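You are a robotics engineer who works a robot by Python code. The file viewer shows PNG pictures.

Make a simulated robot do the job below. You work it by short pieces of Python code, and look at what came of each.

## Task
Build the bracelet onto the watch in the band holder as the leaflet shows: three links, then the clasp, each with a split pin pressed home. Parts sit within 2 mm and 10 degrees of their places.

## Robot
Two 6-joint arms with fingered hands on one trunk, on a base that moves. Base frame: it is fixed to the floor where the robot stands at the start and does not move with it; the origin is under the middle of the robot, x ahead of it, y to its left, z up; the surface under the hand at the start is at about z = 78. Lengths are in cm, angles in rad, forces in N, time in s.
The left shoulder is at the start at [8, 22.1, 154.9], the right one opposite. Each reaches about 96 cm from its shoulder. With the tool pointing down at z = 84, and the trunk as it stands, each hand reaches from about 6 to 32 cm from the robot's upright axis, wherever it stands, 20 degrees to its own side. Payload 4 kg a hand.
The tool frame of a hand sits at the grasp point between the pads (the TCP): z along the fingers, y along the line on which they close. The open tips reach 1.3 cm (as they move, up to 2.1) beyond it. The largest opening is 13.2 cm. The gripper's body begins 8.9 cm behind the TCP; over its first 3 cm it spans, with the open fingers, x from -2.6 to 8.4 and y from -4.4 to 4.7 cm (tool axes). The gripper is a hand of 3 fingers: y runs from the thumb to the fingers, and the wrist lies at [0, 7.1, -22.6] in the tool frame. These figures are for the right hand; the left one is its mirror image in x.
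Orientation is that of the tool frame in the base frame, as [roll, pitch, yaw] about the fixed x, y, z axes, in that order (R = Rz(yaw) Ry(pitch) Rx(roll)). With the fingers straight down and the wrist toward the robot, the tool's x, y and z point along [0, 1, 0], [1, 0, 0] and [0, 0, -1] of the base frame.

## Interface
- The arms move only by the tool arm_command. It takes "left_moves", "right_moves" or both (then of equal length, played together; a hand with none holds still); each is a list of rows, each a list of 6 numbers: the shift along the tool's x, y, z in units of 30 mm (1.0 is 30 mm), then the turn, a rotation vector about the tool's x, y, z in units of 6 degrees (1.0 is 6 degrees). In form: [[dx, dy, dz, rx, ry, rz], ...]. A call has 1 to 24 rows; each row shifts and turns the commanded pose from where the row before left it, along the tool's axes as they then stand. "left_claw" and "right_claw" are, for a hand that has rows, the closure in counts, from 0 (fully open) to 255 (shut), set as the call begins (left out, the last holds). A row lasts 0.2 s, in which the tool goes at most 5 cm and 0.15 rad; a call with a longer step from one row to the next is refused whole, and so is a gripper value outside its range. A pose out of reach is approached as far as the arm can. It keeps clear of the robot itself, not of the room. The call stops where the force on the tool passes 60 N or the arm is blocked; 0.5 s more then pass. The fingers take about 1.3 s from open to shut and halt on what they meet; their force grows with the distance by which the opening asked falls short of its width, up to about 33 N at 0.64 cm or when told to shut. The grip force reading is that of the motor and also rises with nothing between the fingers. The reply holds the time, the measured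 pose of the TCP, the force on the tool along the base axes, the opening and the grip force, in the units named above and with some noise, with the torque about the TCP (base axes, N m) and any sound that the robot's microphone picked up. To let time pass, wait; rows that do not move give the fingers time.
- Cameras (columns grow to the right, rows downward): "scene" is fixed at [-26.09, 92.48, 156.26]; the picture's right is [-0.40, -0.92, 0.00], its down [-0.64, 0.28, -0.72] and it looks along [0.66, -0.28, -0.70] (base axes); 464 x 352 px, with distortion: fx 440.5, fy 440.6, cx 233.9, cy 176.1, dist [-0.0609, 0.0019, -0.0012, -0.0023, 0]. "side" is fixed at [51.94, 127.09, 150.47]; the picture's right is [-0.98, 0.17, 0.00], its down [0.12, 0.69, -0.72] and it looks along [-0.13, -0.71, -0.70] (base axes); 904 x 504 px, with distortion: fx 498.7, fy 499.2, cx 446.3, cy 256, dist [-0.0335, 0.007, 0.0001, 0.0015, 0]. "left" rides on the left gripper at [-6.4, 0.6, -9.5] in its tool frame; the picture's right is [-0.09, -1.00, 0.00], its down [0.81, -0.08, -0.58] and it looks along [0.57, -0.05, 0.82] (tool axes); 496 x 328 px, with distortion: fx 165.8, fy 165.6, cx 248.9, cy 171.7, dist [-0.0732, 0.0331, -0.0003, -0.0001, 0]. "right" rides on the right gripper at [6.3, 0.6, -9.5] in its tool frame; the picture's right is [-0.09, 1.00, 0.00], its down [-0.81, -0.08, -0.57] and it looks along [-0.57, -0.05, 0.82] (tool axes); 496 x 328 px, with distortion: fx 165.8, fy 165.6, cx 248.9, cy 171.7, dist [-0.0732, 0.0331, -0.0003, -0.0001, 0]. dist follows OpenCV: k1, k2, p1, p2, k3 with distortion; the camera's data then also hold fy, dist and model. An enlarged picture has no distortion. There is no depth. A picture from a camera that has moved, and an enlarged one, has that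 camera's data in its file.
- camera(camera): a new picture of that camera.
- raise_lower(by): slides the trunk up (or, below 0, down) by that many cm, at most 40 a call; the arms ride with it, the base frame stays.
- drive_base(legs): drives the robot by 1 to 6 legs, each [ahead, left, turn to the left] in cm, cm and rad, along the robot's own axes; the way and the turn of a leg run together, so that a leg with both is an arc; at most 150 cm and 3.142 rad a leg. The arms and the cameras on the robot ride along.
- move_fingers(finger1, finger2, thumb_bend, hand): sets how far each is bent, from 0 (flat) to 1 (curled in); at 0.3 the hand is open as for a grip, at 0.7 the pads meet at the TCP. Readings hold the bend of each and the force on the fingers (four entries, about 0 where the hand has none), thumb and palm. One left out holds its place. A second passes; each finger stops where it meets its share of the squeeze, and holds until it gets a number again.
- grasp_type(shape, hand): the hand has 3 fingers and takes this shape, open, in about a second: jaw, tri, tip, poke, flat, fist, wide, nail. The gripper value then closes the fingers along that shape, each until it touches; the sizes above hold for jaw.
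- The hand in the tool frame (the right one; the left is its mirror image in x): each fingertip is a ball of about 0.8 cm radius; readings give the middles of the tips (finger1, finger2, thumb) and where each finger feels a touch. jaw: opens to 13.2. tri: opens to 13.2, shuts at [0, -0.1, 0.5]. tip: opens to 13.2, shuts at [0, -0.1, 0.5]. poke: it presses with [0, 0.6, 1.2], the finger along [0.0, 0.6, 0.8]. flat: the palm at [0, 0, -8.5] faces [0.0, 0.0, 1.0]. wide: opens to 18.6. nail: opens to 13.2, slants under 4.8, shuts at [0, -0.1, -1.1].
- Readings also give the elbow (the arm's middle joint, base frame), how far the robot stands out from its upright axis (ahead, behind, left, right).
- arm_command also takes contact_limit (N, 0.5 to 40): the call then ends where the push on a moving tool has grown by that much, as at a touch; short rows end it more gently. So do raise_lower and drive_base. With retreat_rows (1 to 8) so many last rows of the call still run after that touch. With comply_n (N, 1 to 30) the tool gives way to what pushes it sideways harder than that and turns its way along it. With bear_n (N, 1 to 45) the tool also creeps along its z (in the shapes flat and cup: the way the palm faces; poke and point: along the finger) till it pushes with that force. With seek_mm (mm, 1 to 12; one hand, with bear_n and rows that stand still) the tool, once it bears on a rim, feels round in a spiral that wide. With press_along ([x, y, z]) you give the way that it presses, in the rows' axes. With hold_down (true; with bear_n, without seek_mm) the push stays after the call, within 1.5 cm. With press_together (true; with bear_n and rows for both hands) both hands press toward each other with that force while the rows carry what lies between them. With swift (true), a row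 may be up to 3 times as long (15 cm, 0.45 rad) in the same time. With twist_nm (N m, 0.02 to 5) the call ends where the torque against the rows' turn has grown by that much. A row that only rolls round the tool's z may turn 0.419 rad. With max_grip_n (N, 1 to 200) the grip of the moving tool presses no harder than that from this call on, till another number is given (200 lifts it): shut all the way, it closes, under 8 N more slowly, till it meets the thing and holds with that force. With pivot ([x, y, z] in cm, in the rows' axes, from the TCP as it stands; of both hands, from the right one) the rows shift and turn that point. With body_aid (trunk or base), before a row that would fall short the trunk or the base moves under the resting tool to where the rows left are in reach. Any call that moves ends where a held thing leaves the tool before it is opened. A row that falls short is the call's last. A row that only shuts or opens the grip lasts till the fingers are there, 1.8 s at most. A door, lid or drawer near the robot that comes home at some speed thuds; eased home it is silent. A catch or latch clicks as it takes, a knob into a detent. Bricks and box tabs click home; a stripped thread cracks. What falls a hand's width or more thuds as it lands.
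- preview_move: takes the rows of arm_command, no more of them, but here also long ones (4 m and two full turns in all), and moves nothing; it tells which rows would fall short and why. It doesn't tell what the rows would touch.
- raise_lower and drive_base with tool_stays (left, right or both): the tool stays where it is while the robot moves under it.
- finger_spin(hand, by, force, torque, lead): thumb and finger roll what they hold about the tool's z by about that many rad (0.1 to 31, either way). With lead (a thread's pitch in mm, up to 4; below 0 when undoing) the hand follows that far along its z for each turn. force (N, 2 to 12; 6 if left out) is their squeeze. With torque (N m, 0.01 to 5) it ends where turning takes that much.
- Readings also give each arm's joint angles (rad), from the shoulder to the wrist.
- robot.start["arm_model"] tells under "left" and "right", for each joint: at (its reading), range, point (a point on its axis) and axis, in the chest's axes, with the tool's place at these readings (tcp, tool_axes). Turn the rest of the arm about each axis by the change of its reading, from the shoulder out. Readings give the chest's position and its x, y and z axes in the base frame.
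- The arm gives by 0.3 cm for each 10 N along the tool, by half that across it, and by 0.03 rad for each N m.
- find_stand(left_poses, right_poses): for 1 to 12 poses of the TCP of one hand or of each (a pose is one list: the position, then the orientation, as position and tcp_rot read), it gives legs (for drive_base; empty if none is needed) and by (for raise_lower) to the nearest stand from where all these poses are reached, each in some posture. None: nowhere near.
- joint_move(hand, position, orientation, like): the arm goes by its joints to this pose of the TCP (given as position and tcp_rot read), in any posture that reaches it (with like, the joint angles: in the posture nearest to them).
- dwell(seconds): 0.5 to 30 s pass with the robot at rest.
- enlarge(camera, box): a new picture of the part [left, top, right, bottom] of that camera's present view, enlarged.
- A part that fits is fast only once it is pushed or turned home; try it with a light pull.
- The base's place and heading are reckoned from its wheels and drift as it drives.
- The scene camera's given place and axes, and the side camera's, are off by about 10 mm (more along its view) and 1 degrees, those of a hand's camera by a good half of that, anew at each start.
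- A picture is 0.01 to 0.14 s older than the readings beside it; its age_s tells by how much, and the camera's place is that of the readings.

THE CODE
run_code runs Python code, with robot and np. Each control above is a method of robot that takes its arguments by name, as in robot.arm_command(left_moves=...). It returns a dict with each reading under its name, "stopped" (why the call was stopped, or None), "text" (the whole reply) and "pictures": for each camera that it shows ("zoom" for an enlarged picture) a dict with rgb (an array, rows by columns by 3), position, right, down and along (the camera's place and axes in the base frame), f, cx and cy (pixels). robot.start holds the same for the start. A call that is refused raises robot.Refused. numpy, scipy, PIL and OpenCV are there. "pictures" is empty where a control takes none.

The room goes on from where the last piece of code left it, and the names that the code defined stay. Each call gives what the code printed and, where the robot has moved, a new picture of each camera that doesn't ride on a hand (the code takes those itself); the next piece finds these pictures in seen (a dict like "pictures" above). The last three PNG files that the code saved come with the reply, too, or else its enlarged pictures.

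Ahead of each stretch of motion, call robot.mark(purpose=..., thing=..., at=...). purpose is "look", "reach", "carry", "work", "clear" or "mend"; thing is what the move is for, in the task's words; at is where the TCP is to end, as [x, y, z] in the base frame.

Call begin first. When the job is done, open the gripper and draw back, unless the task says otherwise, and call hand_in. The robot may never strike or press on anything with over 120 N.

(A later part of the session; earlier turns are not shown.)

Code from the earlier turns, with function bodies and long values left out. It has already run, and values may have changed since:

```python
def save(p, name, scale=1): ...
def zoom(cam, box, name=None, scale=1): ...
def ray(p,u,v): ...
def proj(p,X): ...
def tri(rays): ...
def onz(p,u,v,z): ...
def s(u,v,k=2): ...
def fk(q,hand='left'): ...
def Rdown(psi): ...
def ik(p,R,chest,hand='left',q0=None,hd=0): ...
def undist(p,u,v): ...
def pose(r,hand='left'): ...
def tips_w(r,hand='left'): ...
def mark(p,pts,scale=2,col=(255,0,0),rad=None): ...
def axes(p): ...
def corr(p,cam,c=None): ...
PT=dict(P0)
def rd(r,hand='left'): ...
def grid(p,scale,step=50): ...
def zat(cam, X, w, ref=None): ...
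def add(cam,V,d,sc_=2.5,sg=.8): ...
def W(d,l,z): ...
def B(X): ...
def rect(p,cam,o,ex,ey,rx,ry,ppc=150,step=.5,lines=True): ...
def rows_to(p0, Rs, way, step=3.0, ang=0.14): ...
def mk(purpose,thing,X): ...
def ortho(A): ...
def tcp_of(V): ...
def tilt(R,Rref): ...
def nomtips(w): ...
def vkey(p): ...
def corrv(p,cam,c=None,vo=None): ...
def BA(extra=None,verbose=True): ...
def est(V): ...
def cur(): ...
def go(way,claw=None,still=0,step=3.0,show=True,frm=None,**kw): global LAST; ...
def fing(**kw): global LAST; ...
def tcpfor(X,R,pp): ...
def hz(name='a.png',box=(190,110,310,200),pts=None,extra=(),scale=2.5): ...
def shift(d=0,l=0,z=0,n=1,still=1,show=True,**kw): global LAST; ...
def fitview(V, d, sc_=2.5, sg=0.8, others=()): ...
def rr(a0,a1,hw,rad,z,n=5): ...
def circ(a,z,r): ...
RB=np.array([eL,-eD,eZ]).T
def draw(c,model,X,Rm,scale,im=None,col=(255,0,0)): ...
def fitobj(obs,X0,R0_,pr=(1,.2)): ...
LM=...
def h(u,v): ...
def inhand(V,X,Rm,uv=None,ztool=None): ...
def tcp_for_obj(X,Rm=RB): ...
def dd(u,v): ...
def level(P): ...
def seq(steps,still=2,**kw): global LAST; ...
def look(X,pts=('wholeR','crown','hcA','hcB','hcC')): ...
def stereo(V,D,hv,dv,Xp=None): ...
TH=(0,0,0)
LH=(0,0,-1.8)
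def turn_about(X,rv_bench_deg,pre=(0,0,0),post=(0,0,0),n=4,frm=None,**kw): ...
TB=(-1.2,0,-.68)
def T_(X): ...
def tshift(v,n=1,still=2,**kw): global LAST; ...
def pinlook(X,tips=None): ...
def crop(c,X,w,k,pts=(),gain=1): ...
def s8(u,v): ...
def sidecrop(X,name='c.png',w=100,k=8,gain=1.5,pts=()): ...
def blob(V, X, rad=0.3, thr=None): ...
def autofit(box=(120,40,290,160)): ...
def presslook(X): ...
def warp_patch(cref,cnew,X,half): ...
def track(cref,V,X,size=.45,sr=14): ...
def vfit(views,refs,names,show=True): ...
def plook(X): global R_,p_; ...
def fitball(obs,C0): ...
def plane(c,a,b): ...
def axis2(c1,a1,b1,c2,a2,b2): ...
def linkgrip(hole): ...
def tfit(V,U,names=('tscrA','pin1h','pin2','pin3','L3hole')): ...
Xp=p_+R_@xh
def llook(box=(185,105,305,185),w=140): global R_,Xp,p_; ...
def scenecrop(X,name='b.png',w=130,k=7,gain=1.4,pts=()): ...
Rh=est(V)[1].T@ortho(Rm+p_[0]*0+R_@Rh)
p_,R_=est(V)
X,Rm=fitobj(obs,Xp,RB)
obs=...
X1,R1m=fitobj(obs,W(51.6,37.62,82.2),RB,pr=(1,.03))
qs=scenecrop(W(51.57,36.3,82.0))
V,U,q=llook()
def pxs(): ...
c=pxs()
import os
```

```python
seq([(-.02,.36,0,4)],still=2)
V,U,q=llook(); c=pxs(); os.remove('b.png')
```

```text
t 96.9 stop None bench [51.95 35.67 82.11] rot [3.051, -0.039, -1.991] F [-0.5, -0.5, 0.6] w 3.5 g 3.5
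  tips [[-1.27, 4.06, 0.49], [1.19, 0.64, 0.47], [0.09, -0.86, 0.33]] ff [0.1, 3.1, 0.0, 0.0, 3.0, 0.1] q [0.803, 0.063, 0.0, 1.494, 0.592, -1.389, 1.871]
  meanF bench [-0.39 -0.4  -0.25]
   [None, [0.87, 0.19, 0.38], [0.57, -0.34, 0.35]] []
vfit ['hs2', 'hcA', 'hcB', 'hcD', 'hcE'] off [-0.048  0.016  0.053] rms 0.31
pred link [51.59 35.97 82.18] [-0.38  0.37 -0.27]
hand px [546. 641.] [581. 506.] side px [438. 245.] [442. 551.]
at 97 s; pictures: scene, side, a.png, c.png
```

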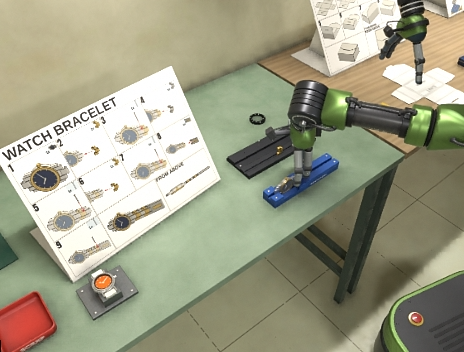

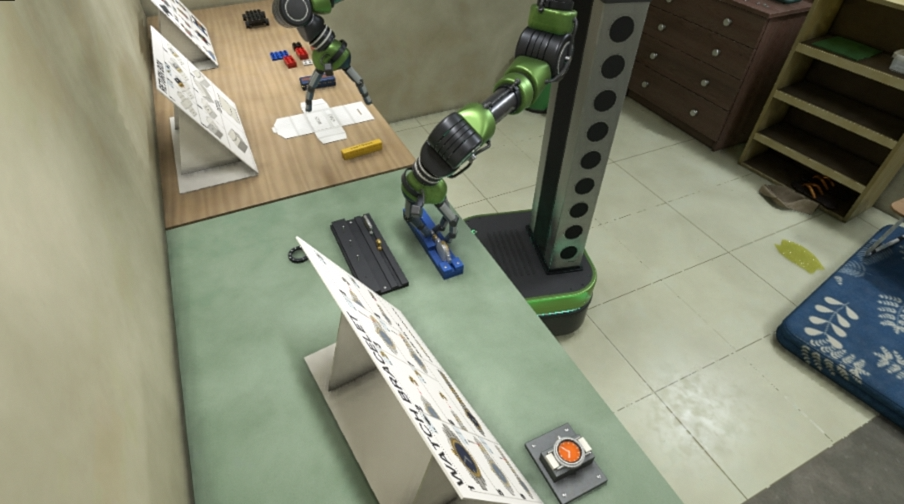

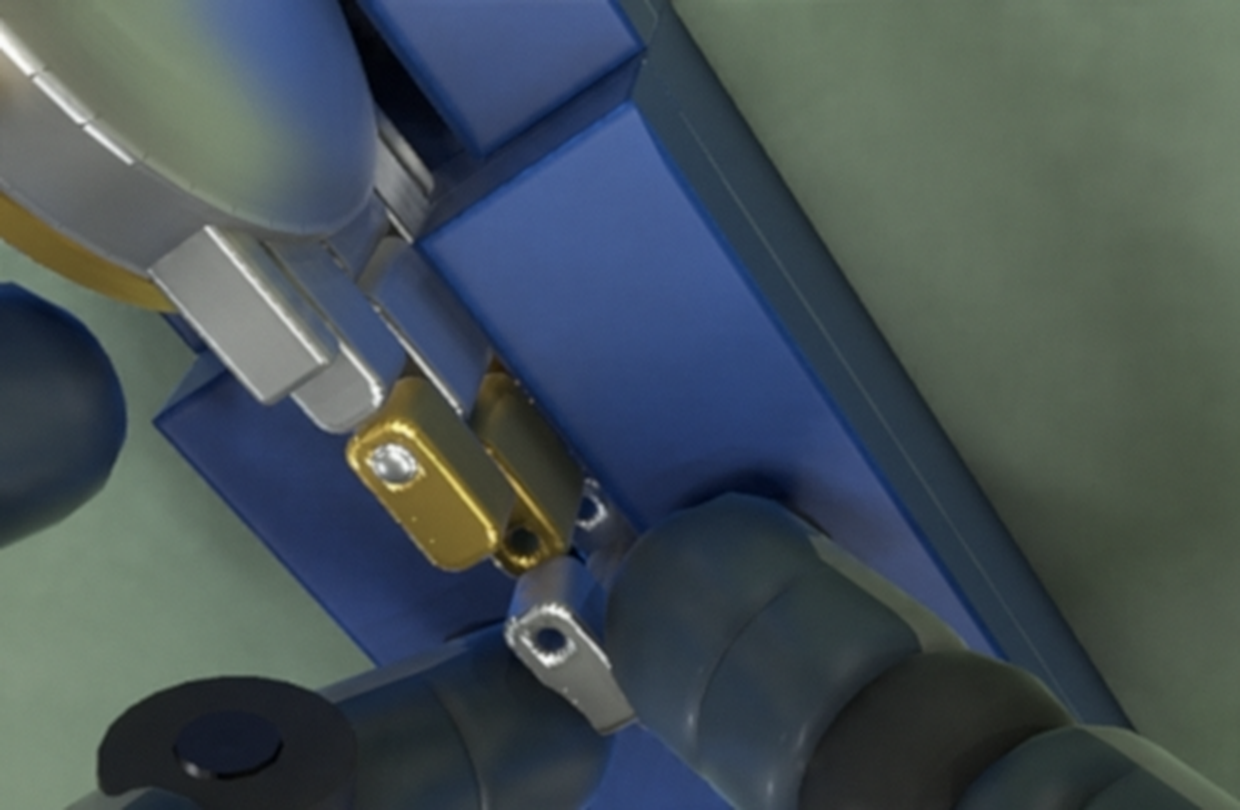

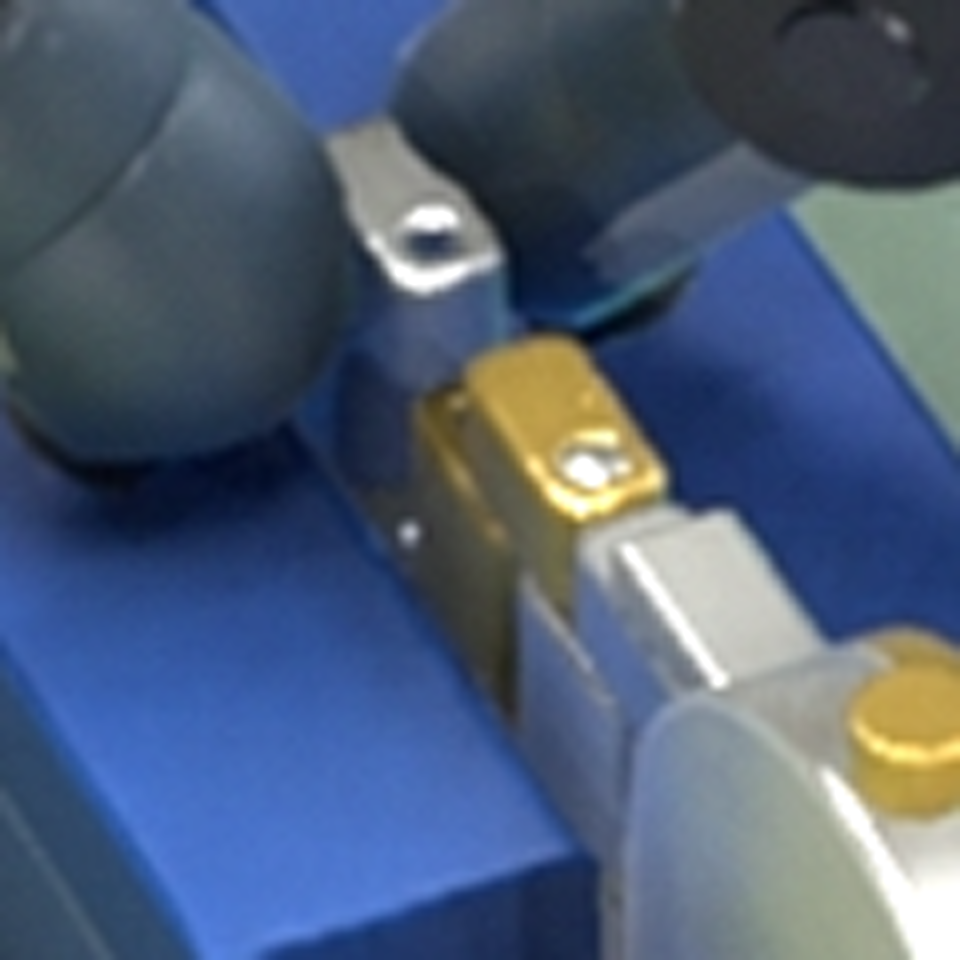

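```python
seq([(0,.02,-.03,1),(0,.2,0,3)],still=2)
V,U,q=llook(); c=pxs(); os.remove('b.png')
```

```text
t 98.2 stop None bench [52.01 36.01 82.06] rot [3.051, -0.039, -1.991] F [0.1, -0.8, 0.6] w 3.5 g 2.9
  tips [[-1.27, 4.06, 0.49], [1.19, 0.64, 0.47], [0.09, -0.86, 0.33]] ff [0.0, 3.0, 0.0, 0.1, 2.9, 0.0] q [0.806, 0.065, 0.0, 1.491, 0.592, -1.391, 1.868]
  meanF bench [-0.27 -0.4  -0.09]
   [None, [0.85, 0.19, 0.45], [0.47, -0.32, 0.4]] []
vfit ['hs2', 'hcA', 'hcB', 'hcD', 'hcE'] off [-0.002 -0.095 -0.137] rms 0.3
pred link [51.6  36.14 82.2 ] [-0.37  0.37 -0.31]
hand px [546. 641.] [581. 506.] side px [440. 243.] [444. 549.]
at 98 s; pictures: scene, side, a.png, c.png
```

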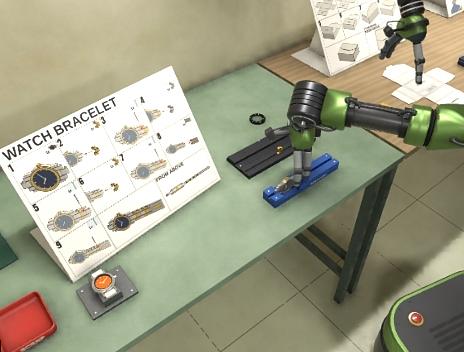

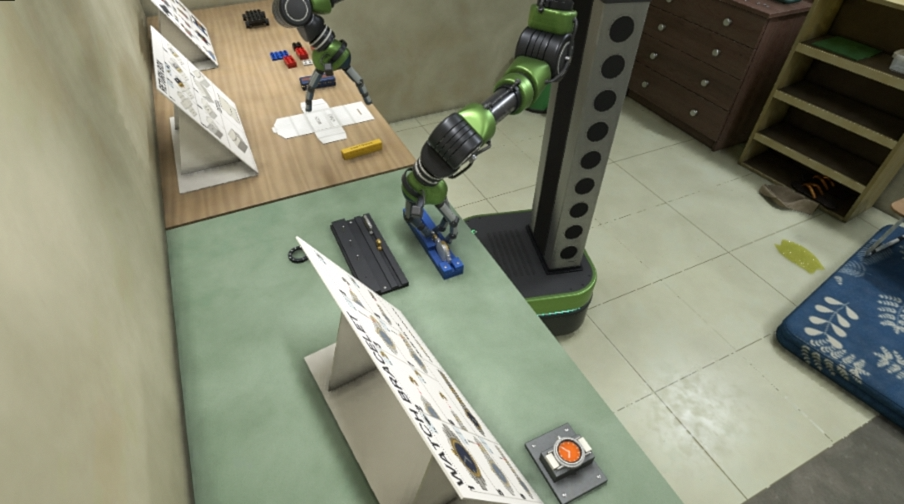

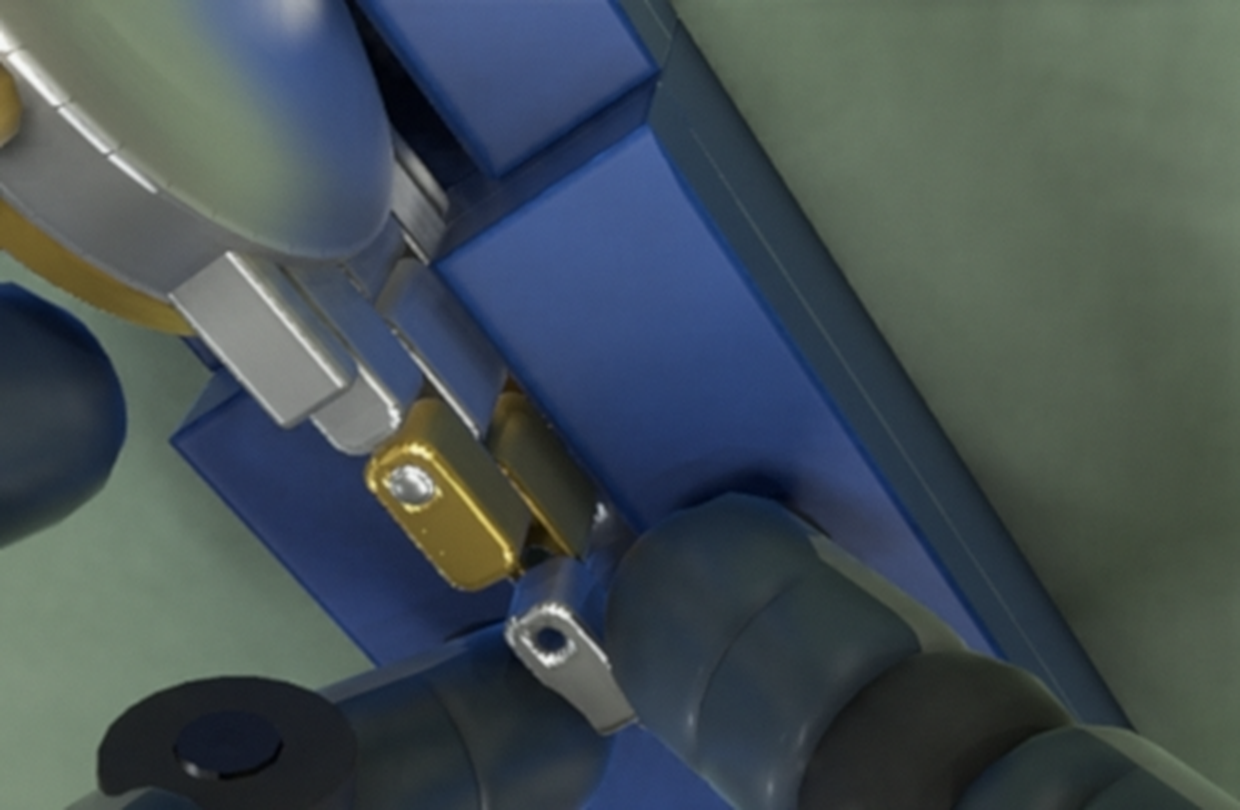

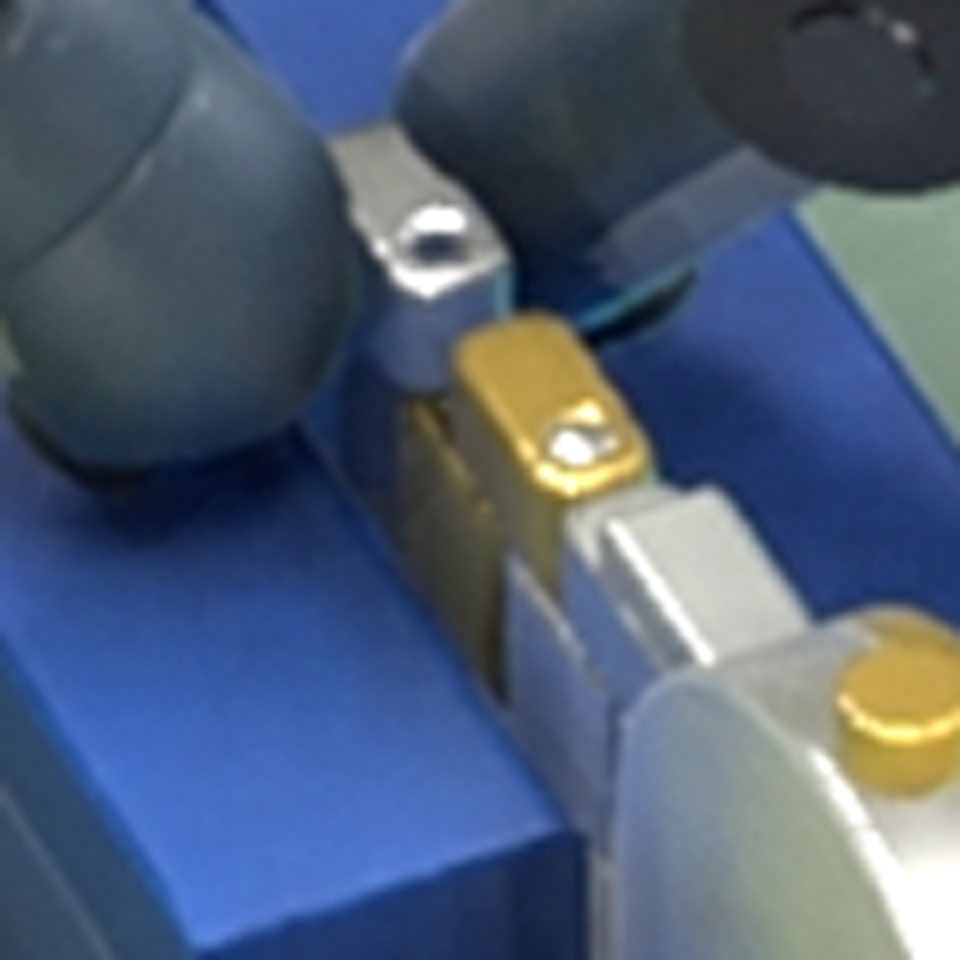

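```python
a2=B(onz(c,*h(549,638),82.22)); a1=B(onz(c,*h(411,485),82.2)); s2=B(onz(q,*s8(436,239),82.22)); s1=B(onz(q,*s8(583,442),82.2)); print(a2.round(2),a1.round(2),s2.round(2),s1.round(2))
dl=(a1[1]-1.2-a2[1])*.7+(s1[1]-1.2-s2[1])*.3; print(dl)
seq([(-.02,dl,-.01,4)],still=2)
V,U,q=llook(); c=pxs(); os.remove('b.png')
```

```text
[51.64 36.16 82.22] [51.58 37.58 82.2 ] [51.61 36.13 82.22] [51.57 37.6  82.2 ]
0.2311999396383122
t 99.5 stop None bench [51.97 36.15 81.95] rot [3.051, -0.039, -1.991] F [0.1, -0.4, 2.0] w 3.5 g 3.2
  tips [[-1.27, 4.06, 0.49], [1.19, 0.64, 0.47], [-0.02, -0.84, 0.28]] ff [0.0, 3.3, 0.0, 0.0, 3.2, 0.0] q [0.812, 0.068, 0.0, 1.485, 0.593, -1.391, 1.862]
  meanF bench [-0.08 -0.68  1.39]
   [None, [0.86, 0.21, 0.43], [0.52, -0.33, 0.41]] []
vfit ['hs2', 'hcA', 'hcB', 'hcD', 'hcE'] off [-0.059 -0.037 -0.032] rms 0.35
pred link [51.58 36.33 82.13] [-0.35  0.47 -0.31]
hand px [546. 641.] [581. 506.] side px [437. 246.] [442. 552.]
at 100 s; pictures: scene, side, a.png, c.png
```

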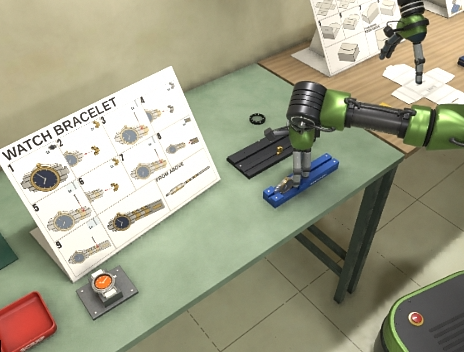

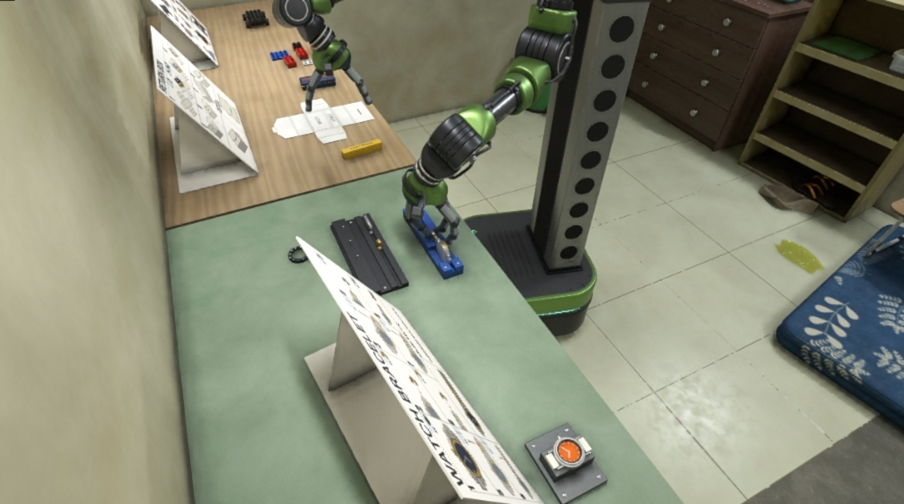

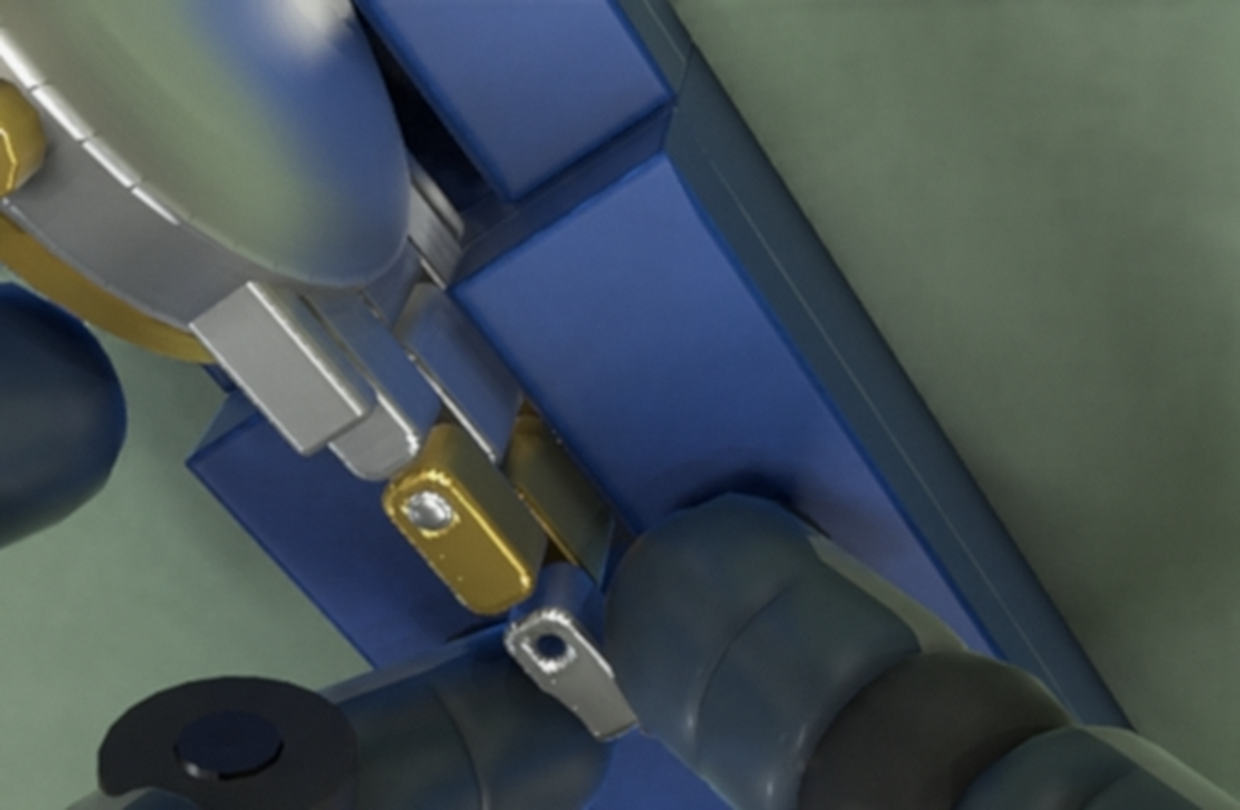

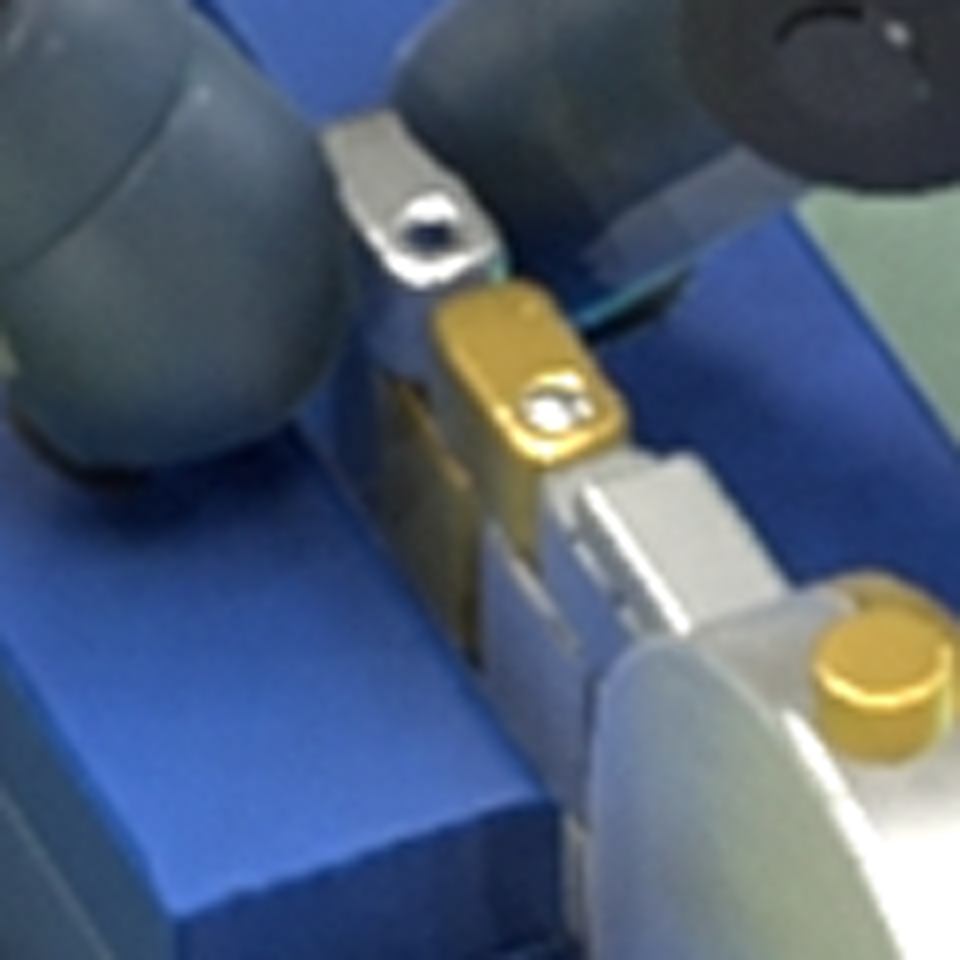

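```python
a2=B(onz(c,*h(550,646),82.2)); a1=B(onz(c,*h(428,511),82.2)); s2=B(onz(q,*s8(431,229),82.2)); s1=B(onz(q,*s8(558,408),82.2)); print(a2.round(2),a1.round(2),s2.round(2),s1.round(2))
Z=zoom('left',(215,142,260,172)); cz=corrv(Z,'left'); save(Z,'b.png',2.5)
save(draw(cz,LM,W(51.58,36.385,82.2),RB,2.5,draw(cz,LM,W(51.58,37.585,82.2),RB,2.5)),'a.png')
save(draw(q,LM,W(51.58,36.385,82.2),RB,8),'c.png')
```

```text
[51.62 36.32 82.2 ] [51.57 37.58 82.2 ] [51.59 36.29 82.2 ] [51.58 37.6  82.2 ]
at 100 s; pictures: b.png, a.png, c.png
```

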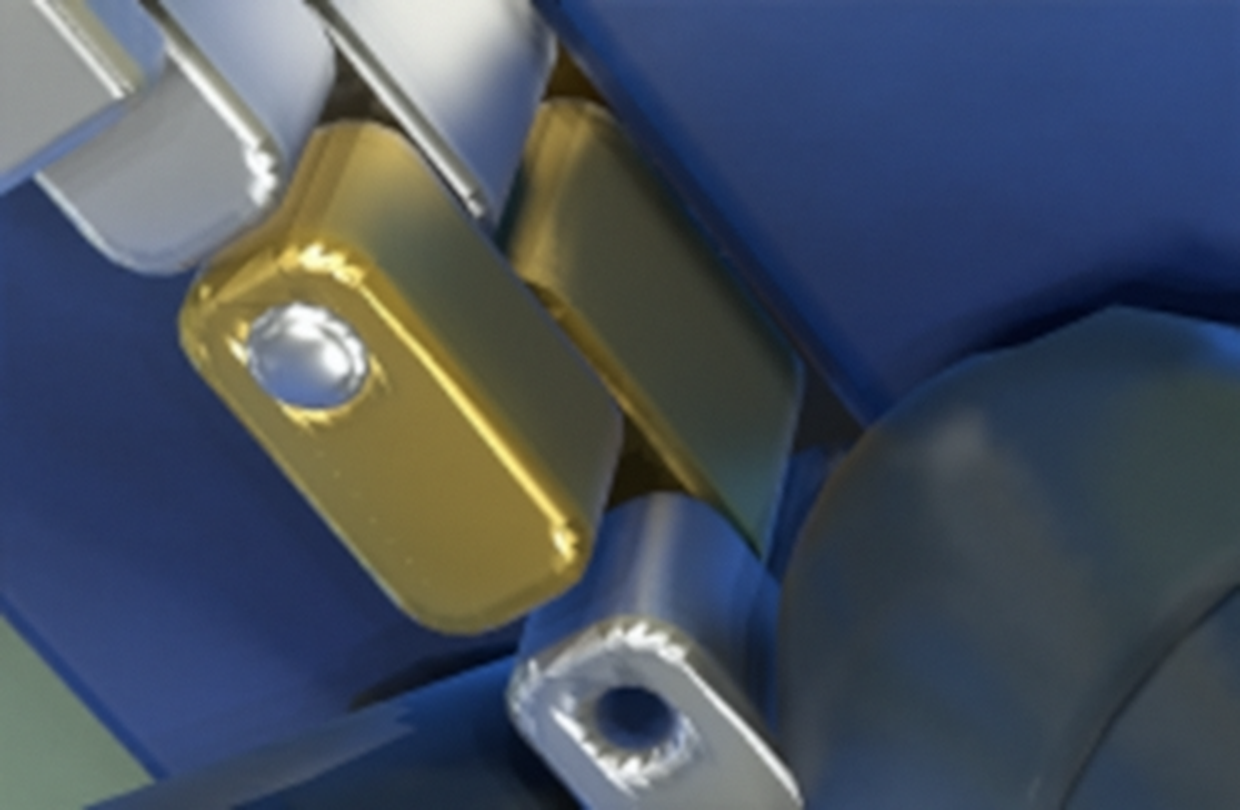

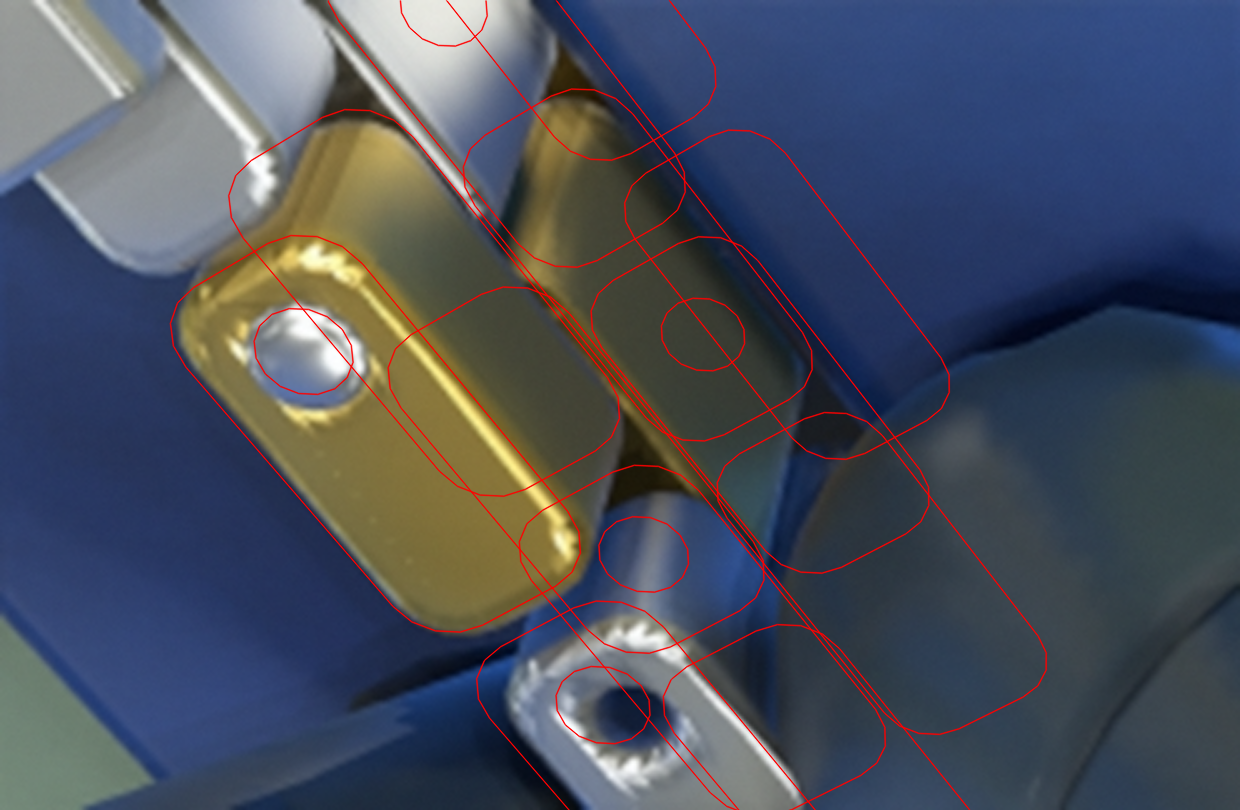

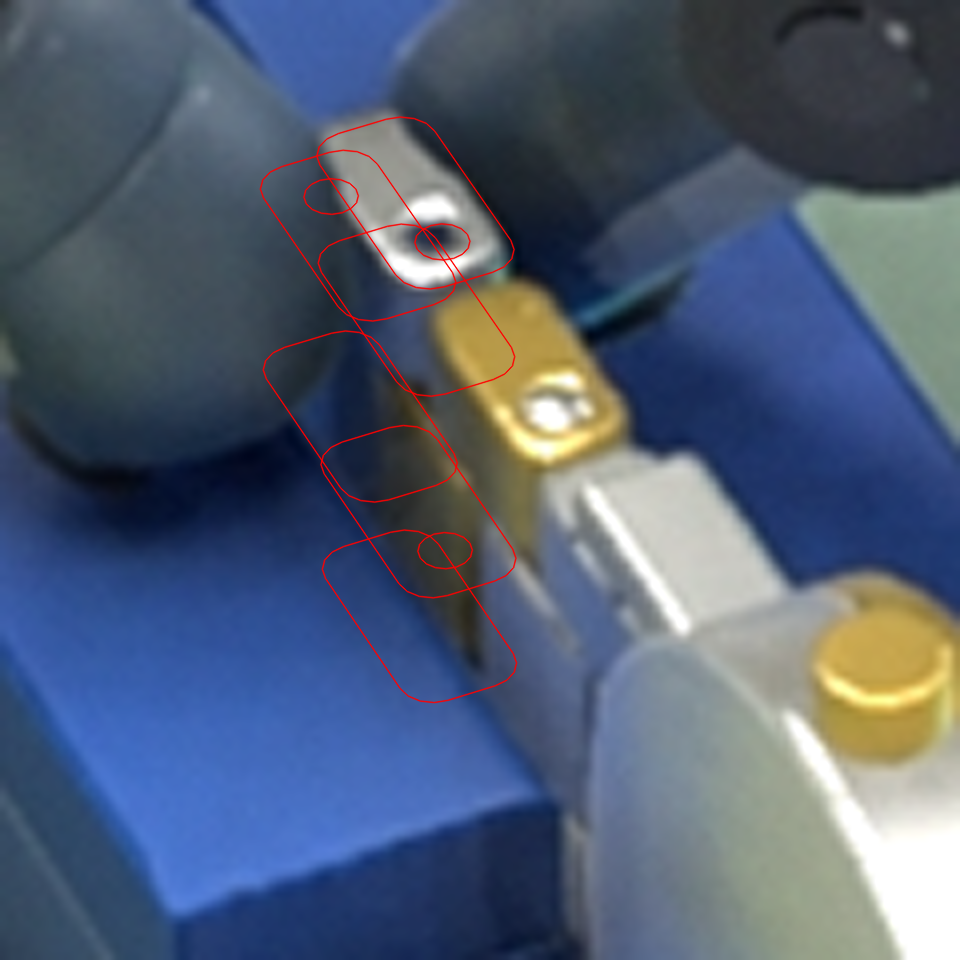

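```python
seq([(-.01,.01,.04,1),(-.02,.10,0,3)],still=2)
V,U,q=llook(); c=pxs()
Z=zoom('left',(215,148,260,178)); cz=corrv(Z,'left'); save(Z,'b.png',2.5)
save(draw(cz,LM,W(51.58,36.385,82.2),RB,2.5,draw(cz,LM,W(51.58,37.585,82.2),RB,2.5)),'a.png')
```

```text
t 100.8 stop None bench [51.9  36.09 82.03] rot [3.051, -0.039, -1.991] F [0.5, 0.0, 0.6] w 3.5 g 3.4
  tips [[-1.27, 4.06, 0.49], [1.19, 0.64, 0.47], [-0.02, -0.84, 0.28]] ff [0.0, 3.0, 0.0, 0.1, 3.4, 0.0] q [0.815, 0.068, 0.0, 1.487, 0.593, -1.395, 1.861]
  meanF bench [ 0.33 -0.13  0.69]
   [None, [0.8, 0.16, 0.35], [0.48, -0.29, 0.36]] []
vfit ['hs2', 'hcA', 'hcB', 'hcD', 'hcE'] off [ 0.109  0.021 -0.068] rms 0.31
pred link [51.51 36.45 82.19] [-0.37  0.44 -0.35]
hand px [546. 641.] [581. 506.] side px [438. 247.] [442. 553.]
at 101 s; pictures: scene, side, c.png, b.png, a.png
```

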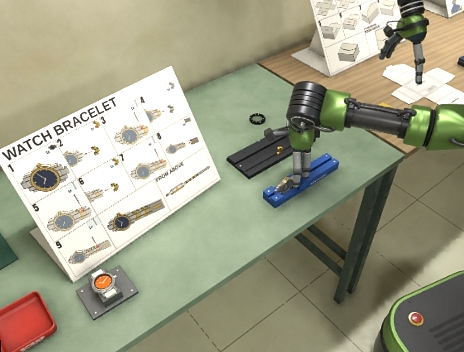

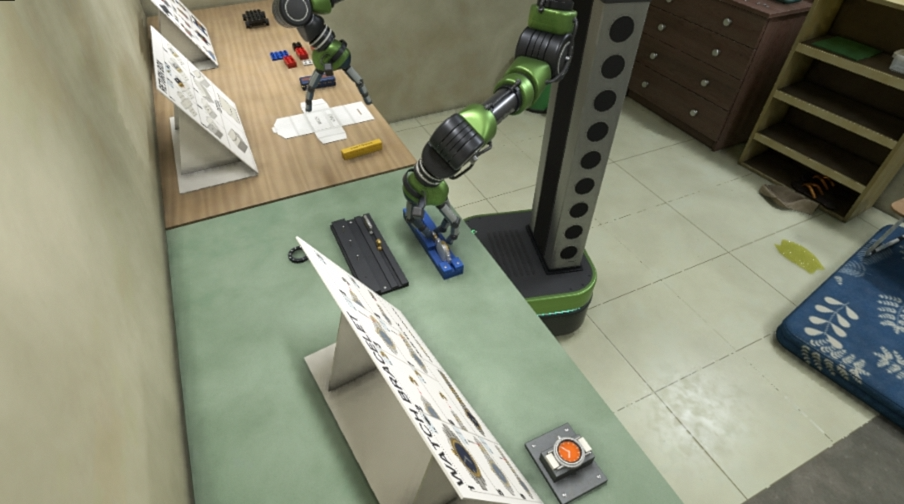

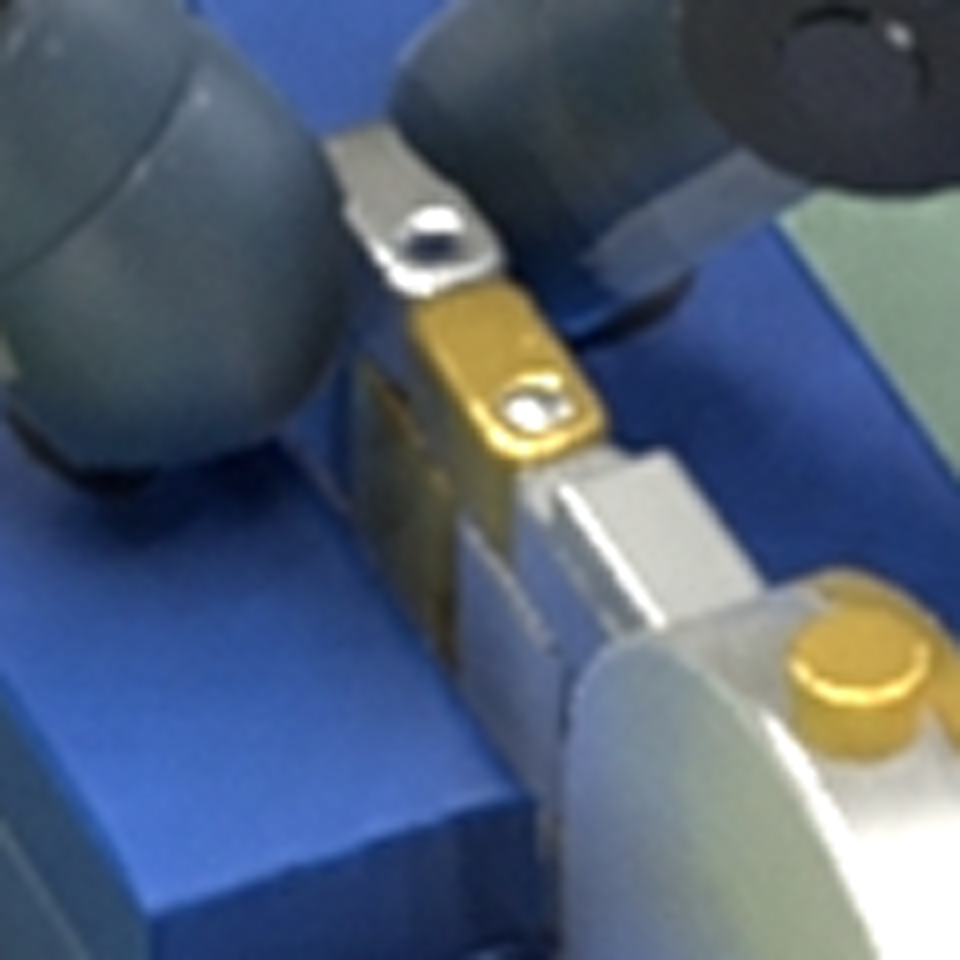

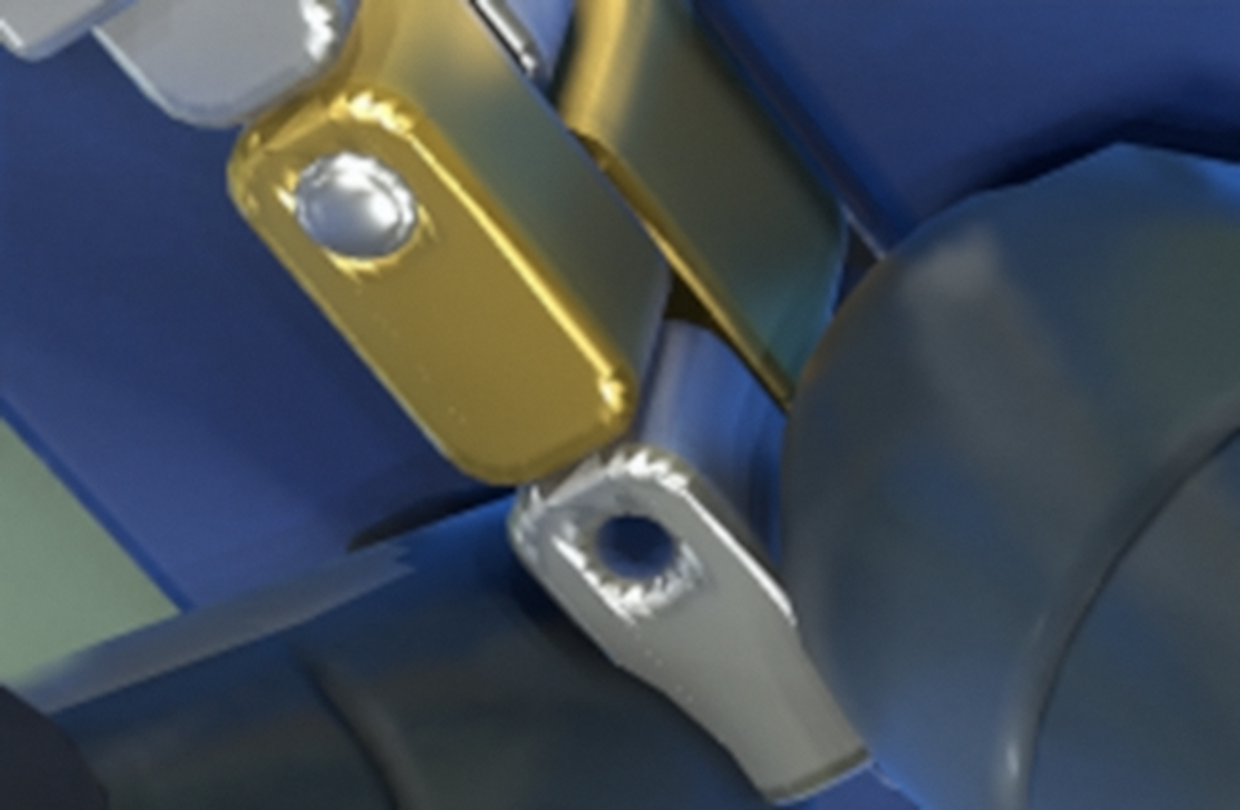

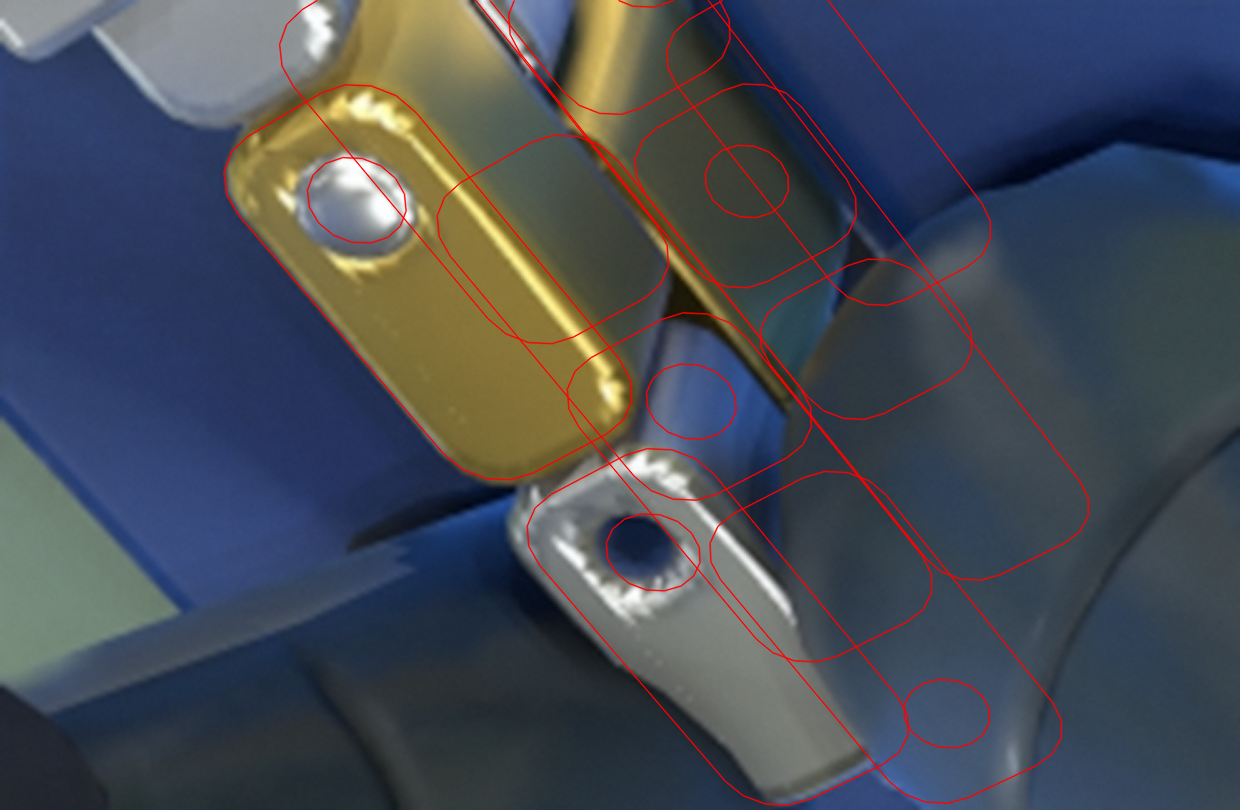

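```python
mk('clear','silver link',p_+W(0,0,3))
fing(finger2=.686,thumb_bend=.68)
V,U,q=llook(); c=corrv(V,'left')
Z=zoom('left',(215,148,260,178)); cz=corrv(Z,'left'); os.remove('b.png')
save(draw(cz,LM,W(51.58,36.385,82.2),RB,2.5,draw(cz,LM,W(51.58,37.585,82.2),RB,2.5)),'a.png')
```

```text
t 102.0 stop None bench [51.9  36.08 82.04] rot [3.051, -0.039, -1.991] F [0.1, -0.1, 0.8] w 3.92 g 0.1
  tips [[-1.27, 4.06, 0.49], [1.16, 1.06, 0.47], [0.0, -1.23, 0.4]] ff [0.0, 0.0, 0.0, 0.0, 0.8, 0.0] q [0.815, 0.068, 0.0, 1.487, 0.593, -1.395, 1.861]
  bend [0.5, 0.68, 0.68] [('left_touch', [None, None, [-0.48, -1.29, 1.54]])]
vfit ['hs2', 'hcA', 'hcB', 'hcD', 'hcE'] off [ 0.098  0.02  -0.073] rms 0.34
pred link [51.5  36.44 82.19] [-0.36  0.42 -0.35]
at 102 s; pictures: scene, side, c.png, a.png
```

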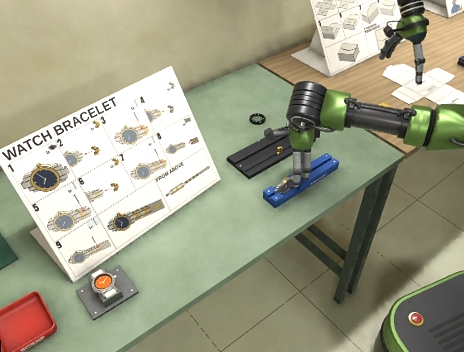

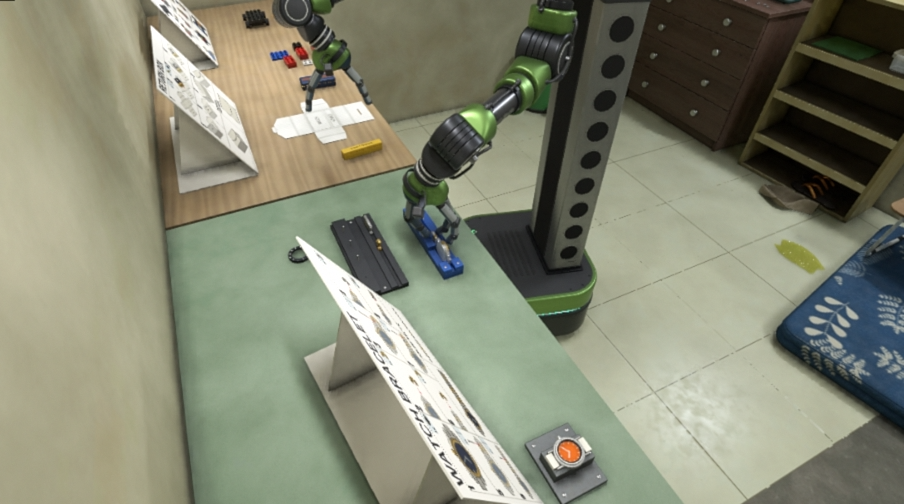

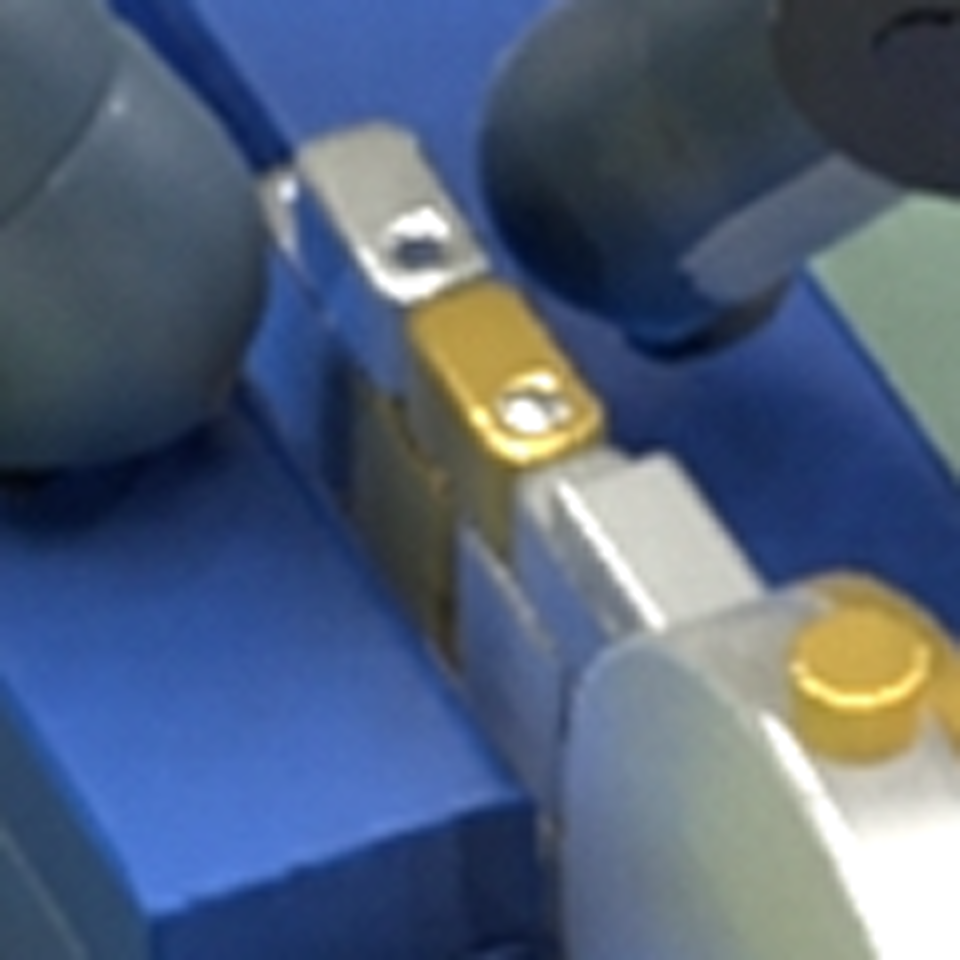

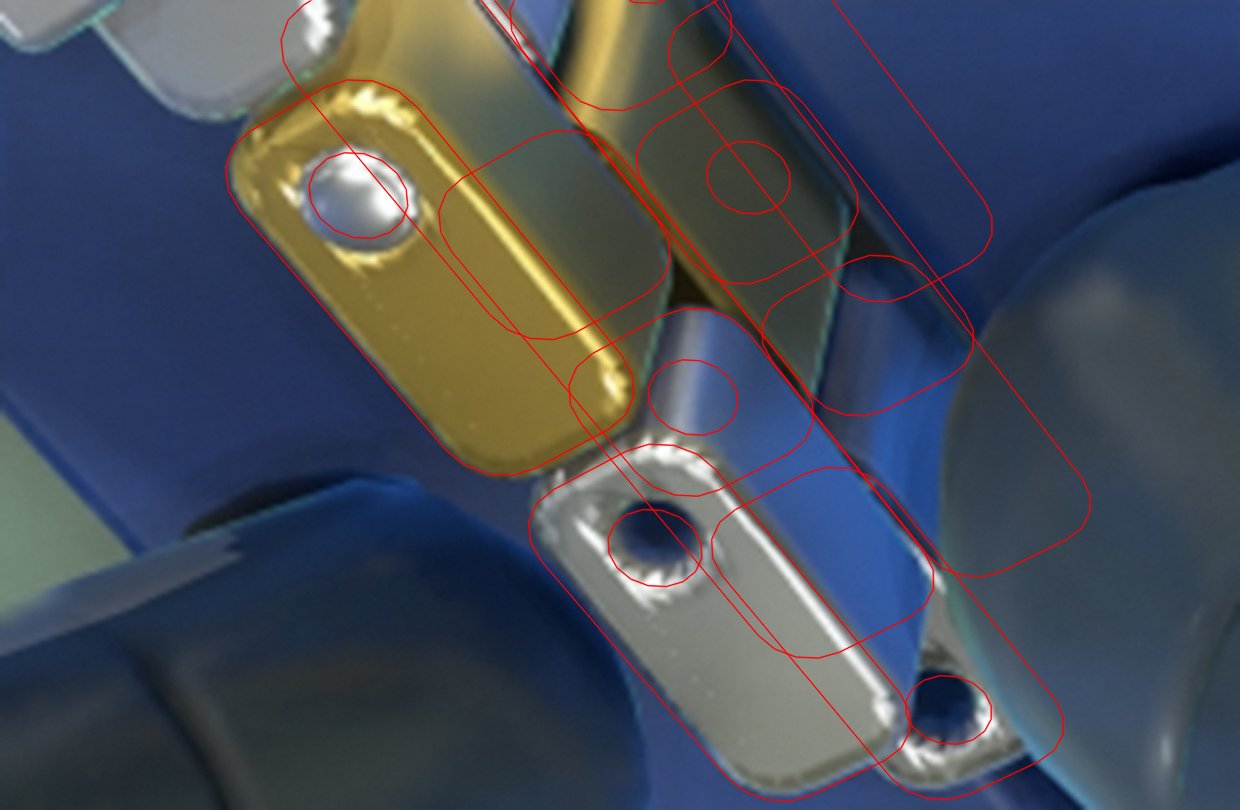

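```python
H2=onz(cz,*h(655,538),82.2); print('hole2',B(H2).round(2))
RP=Rdown(176); PQ=np.array([.60,-.19,0.0])
p,R=est(V)
for k in ('pin2','pin3','pin4'):
    g=PT[k]-RP@PQ; 
    r=robot.preview_move(left_moves=rows_to(p,R,[(p+W(0,0,3),R,1),(g+W(0,0,3),RP,4),(g,RP,1),(g+W(0,0,4),RP,1),(W(51.6,34,84.5),RP,4),(W(54.7,30.8,83),RP,1)]))
    print(k,r['text'][:400])
```

```text
hole2 [51.6  36.41 82.2 ]
pin2 every row is in reach
left fingertips at the last pose, as now bent (base frame): [[40.5, 45.9, 82.4], [43.3, 43.3, 82.4], [45.7, 44.4, 82.5]]
pin3 every row is in reach
left fingertips at the last pose, as now bent (base frame): [[40.5, 45.9, 82.5], [43.3, 43.3, 82.4], [45.7, 44.4, 82.6]]
pin4 every row is in reach
left fingertips at the last pose, as now bent (base frame): [[40.5, 45.9, 82.4], [43.3, 43.3, 82.4], [45.7, 44.3, 82.5]]
at 102 s; pictures: scene, side
```

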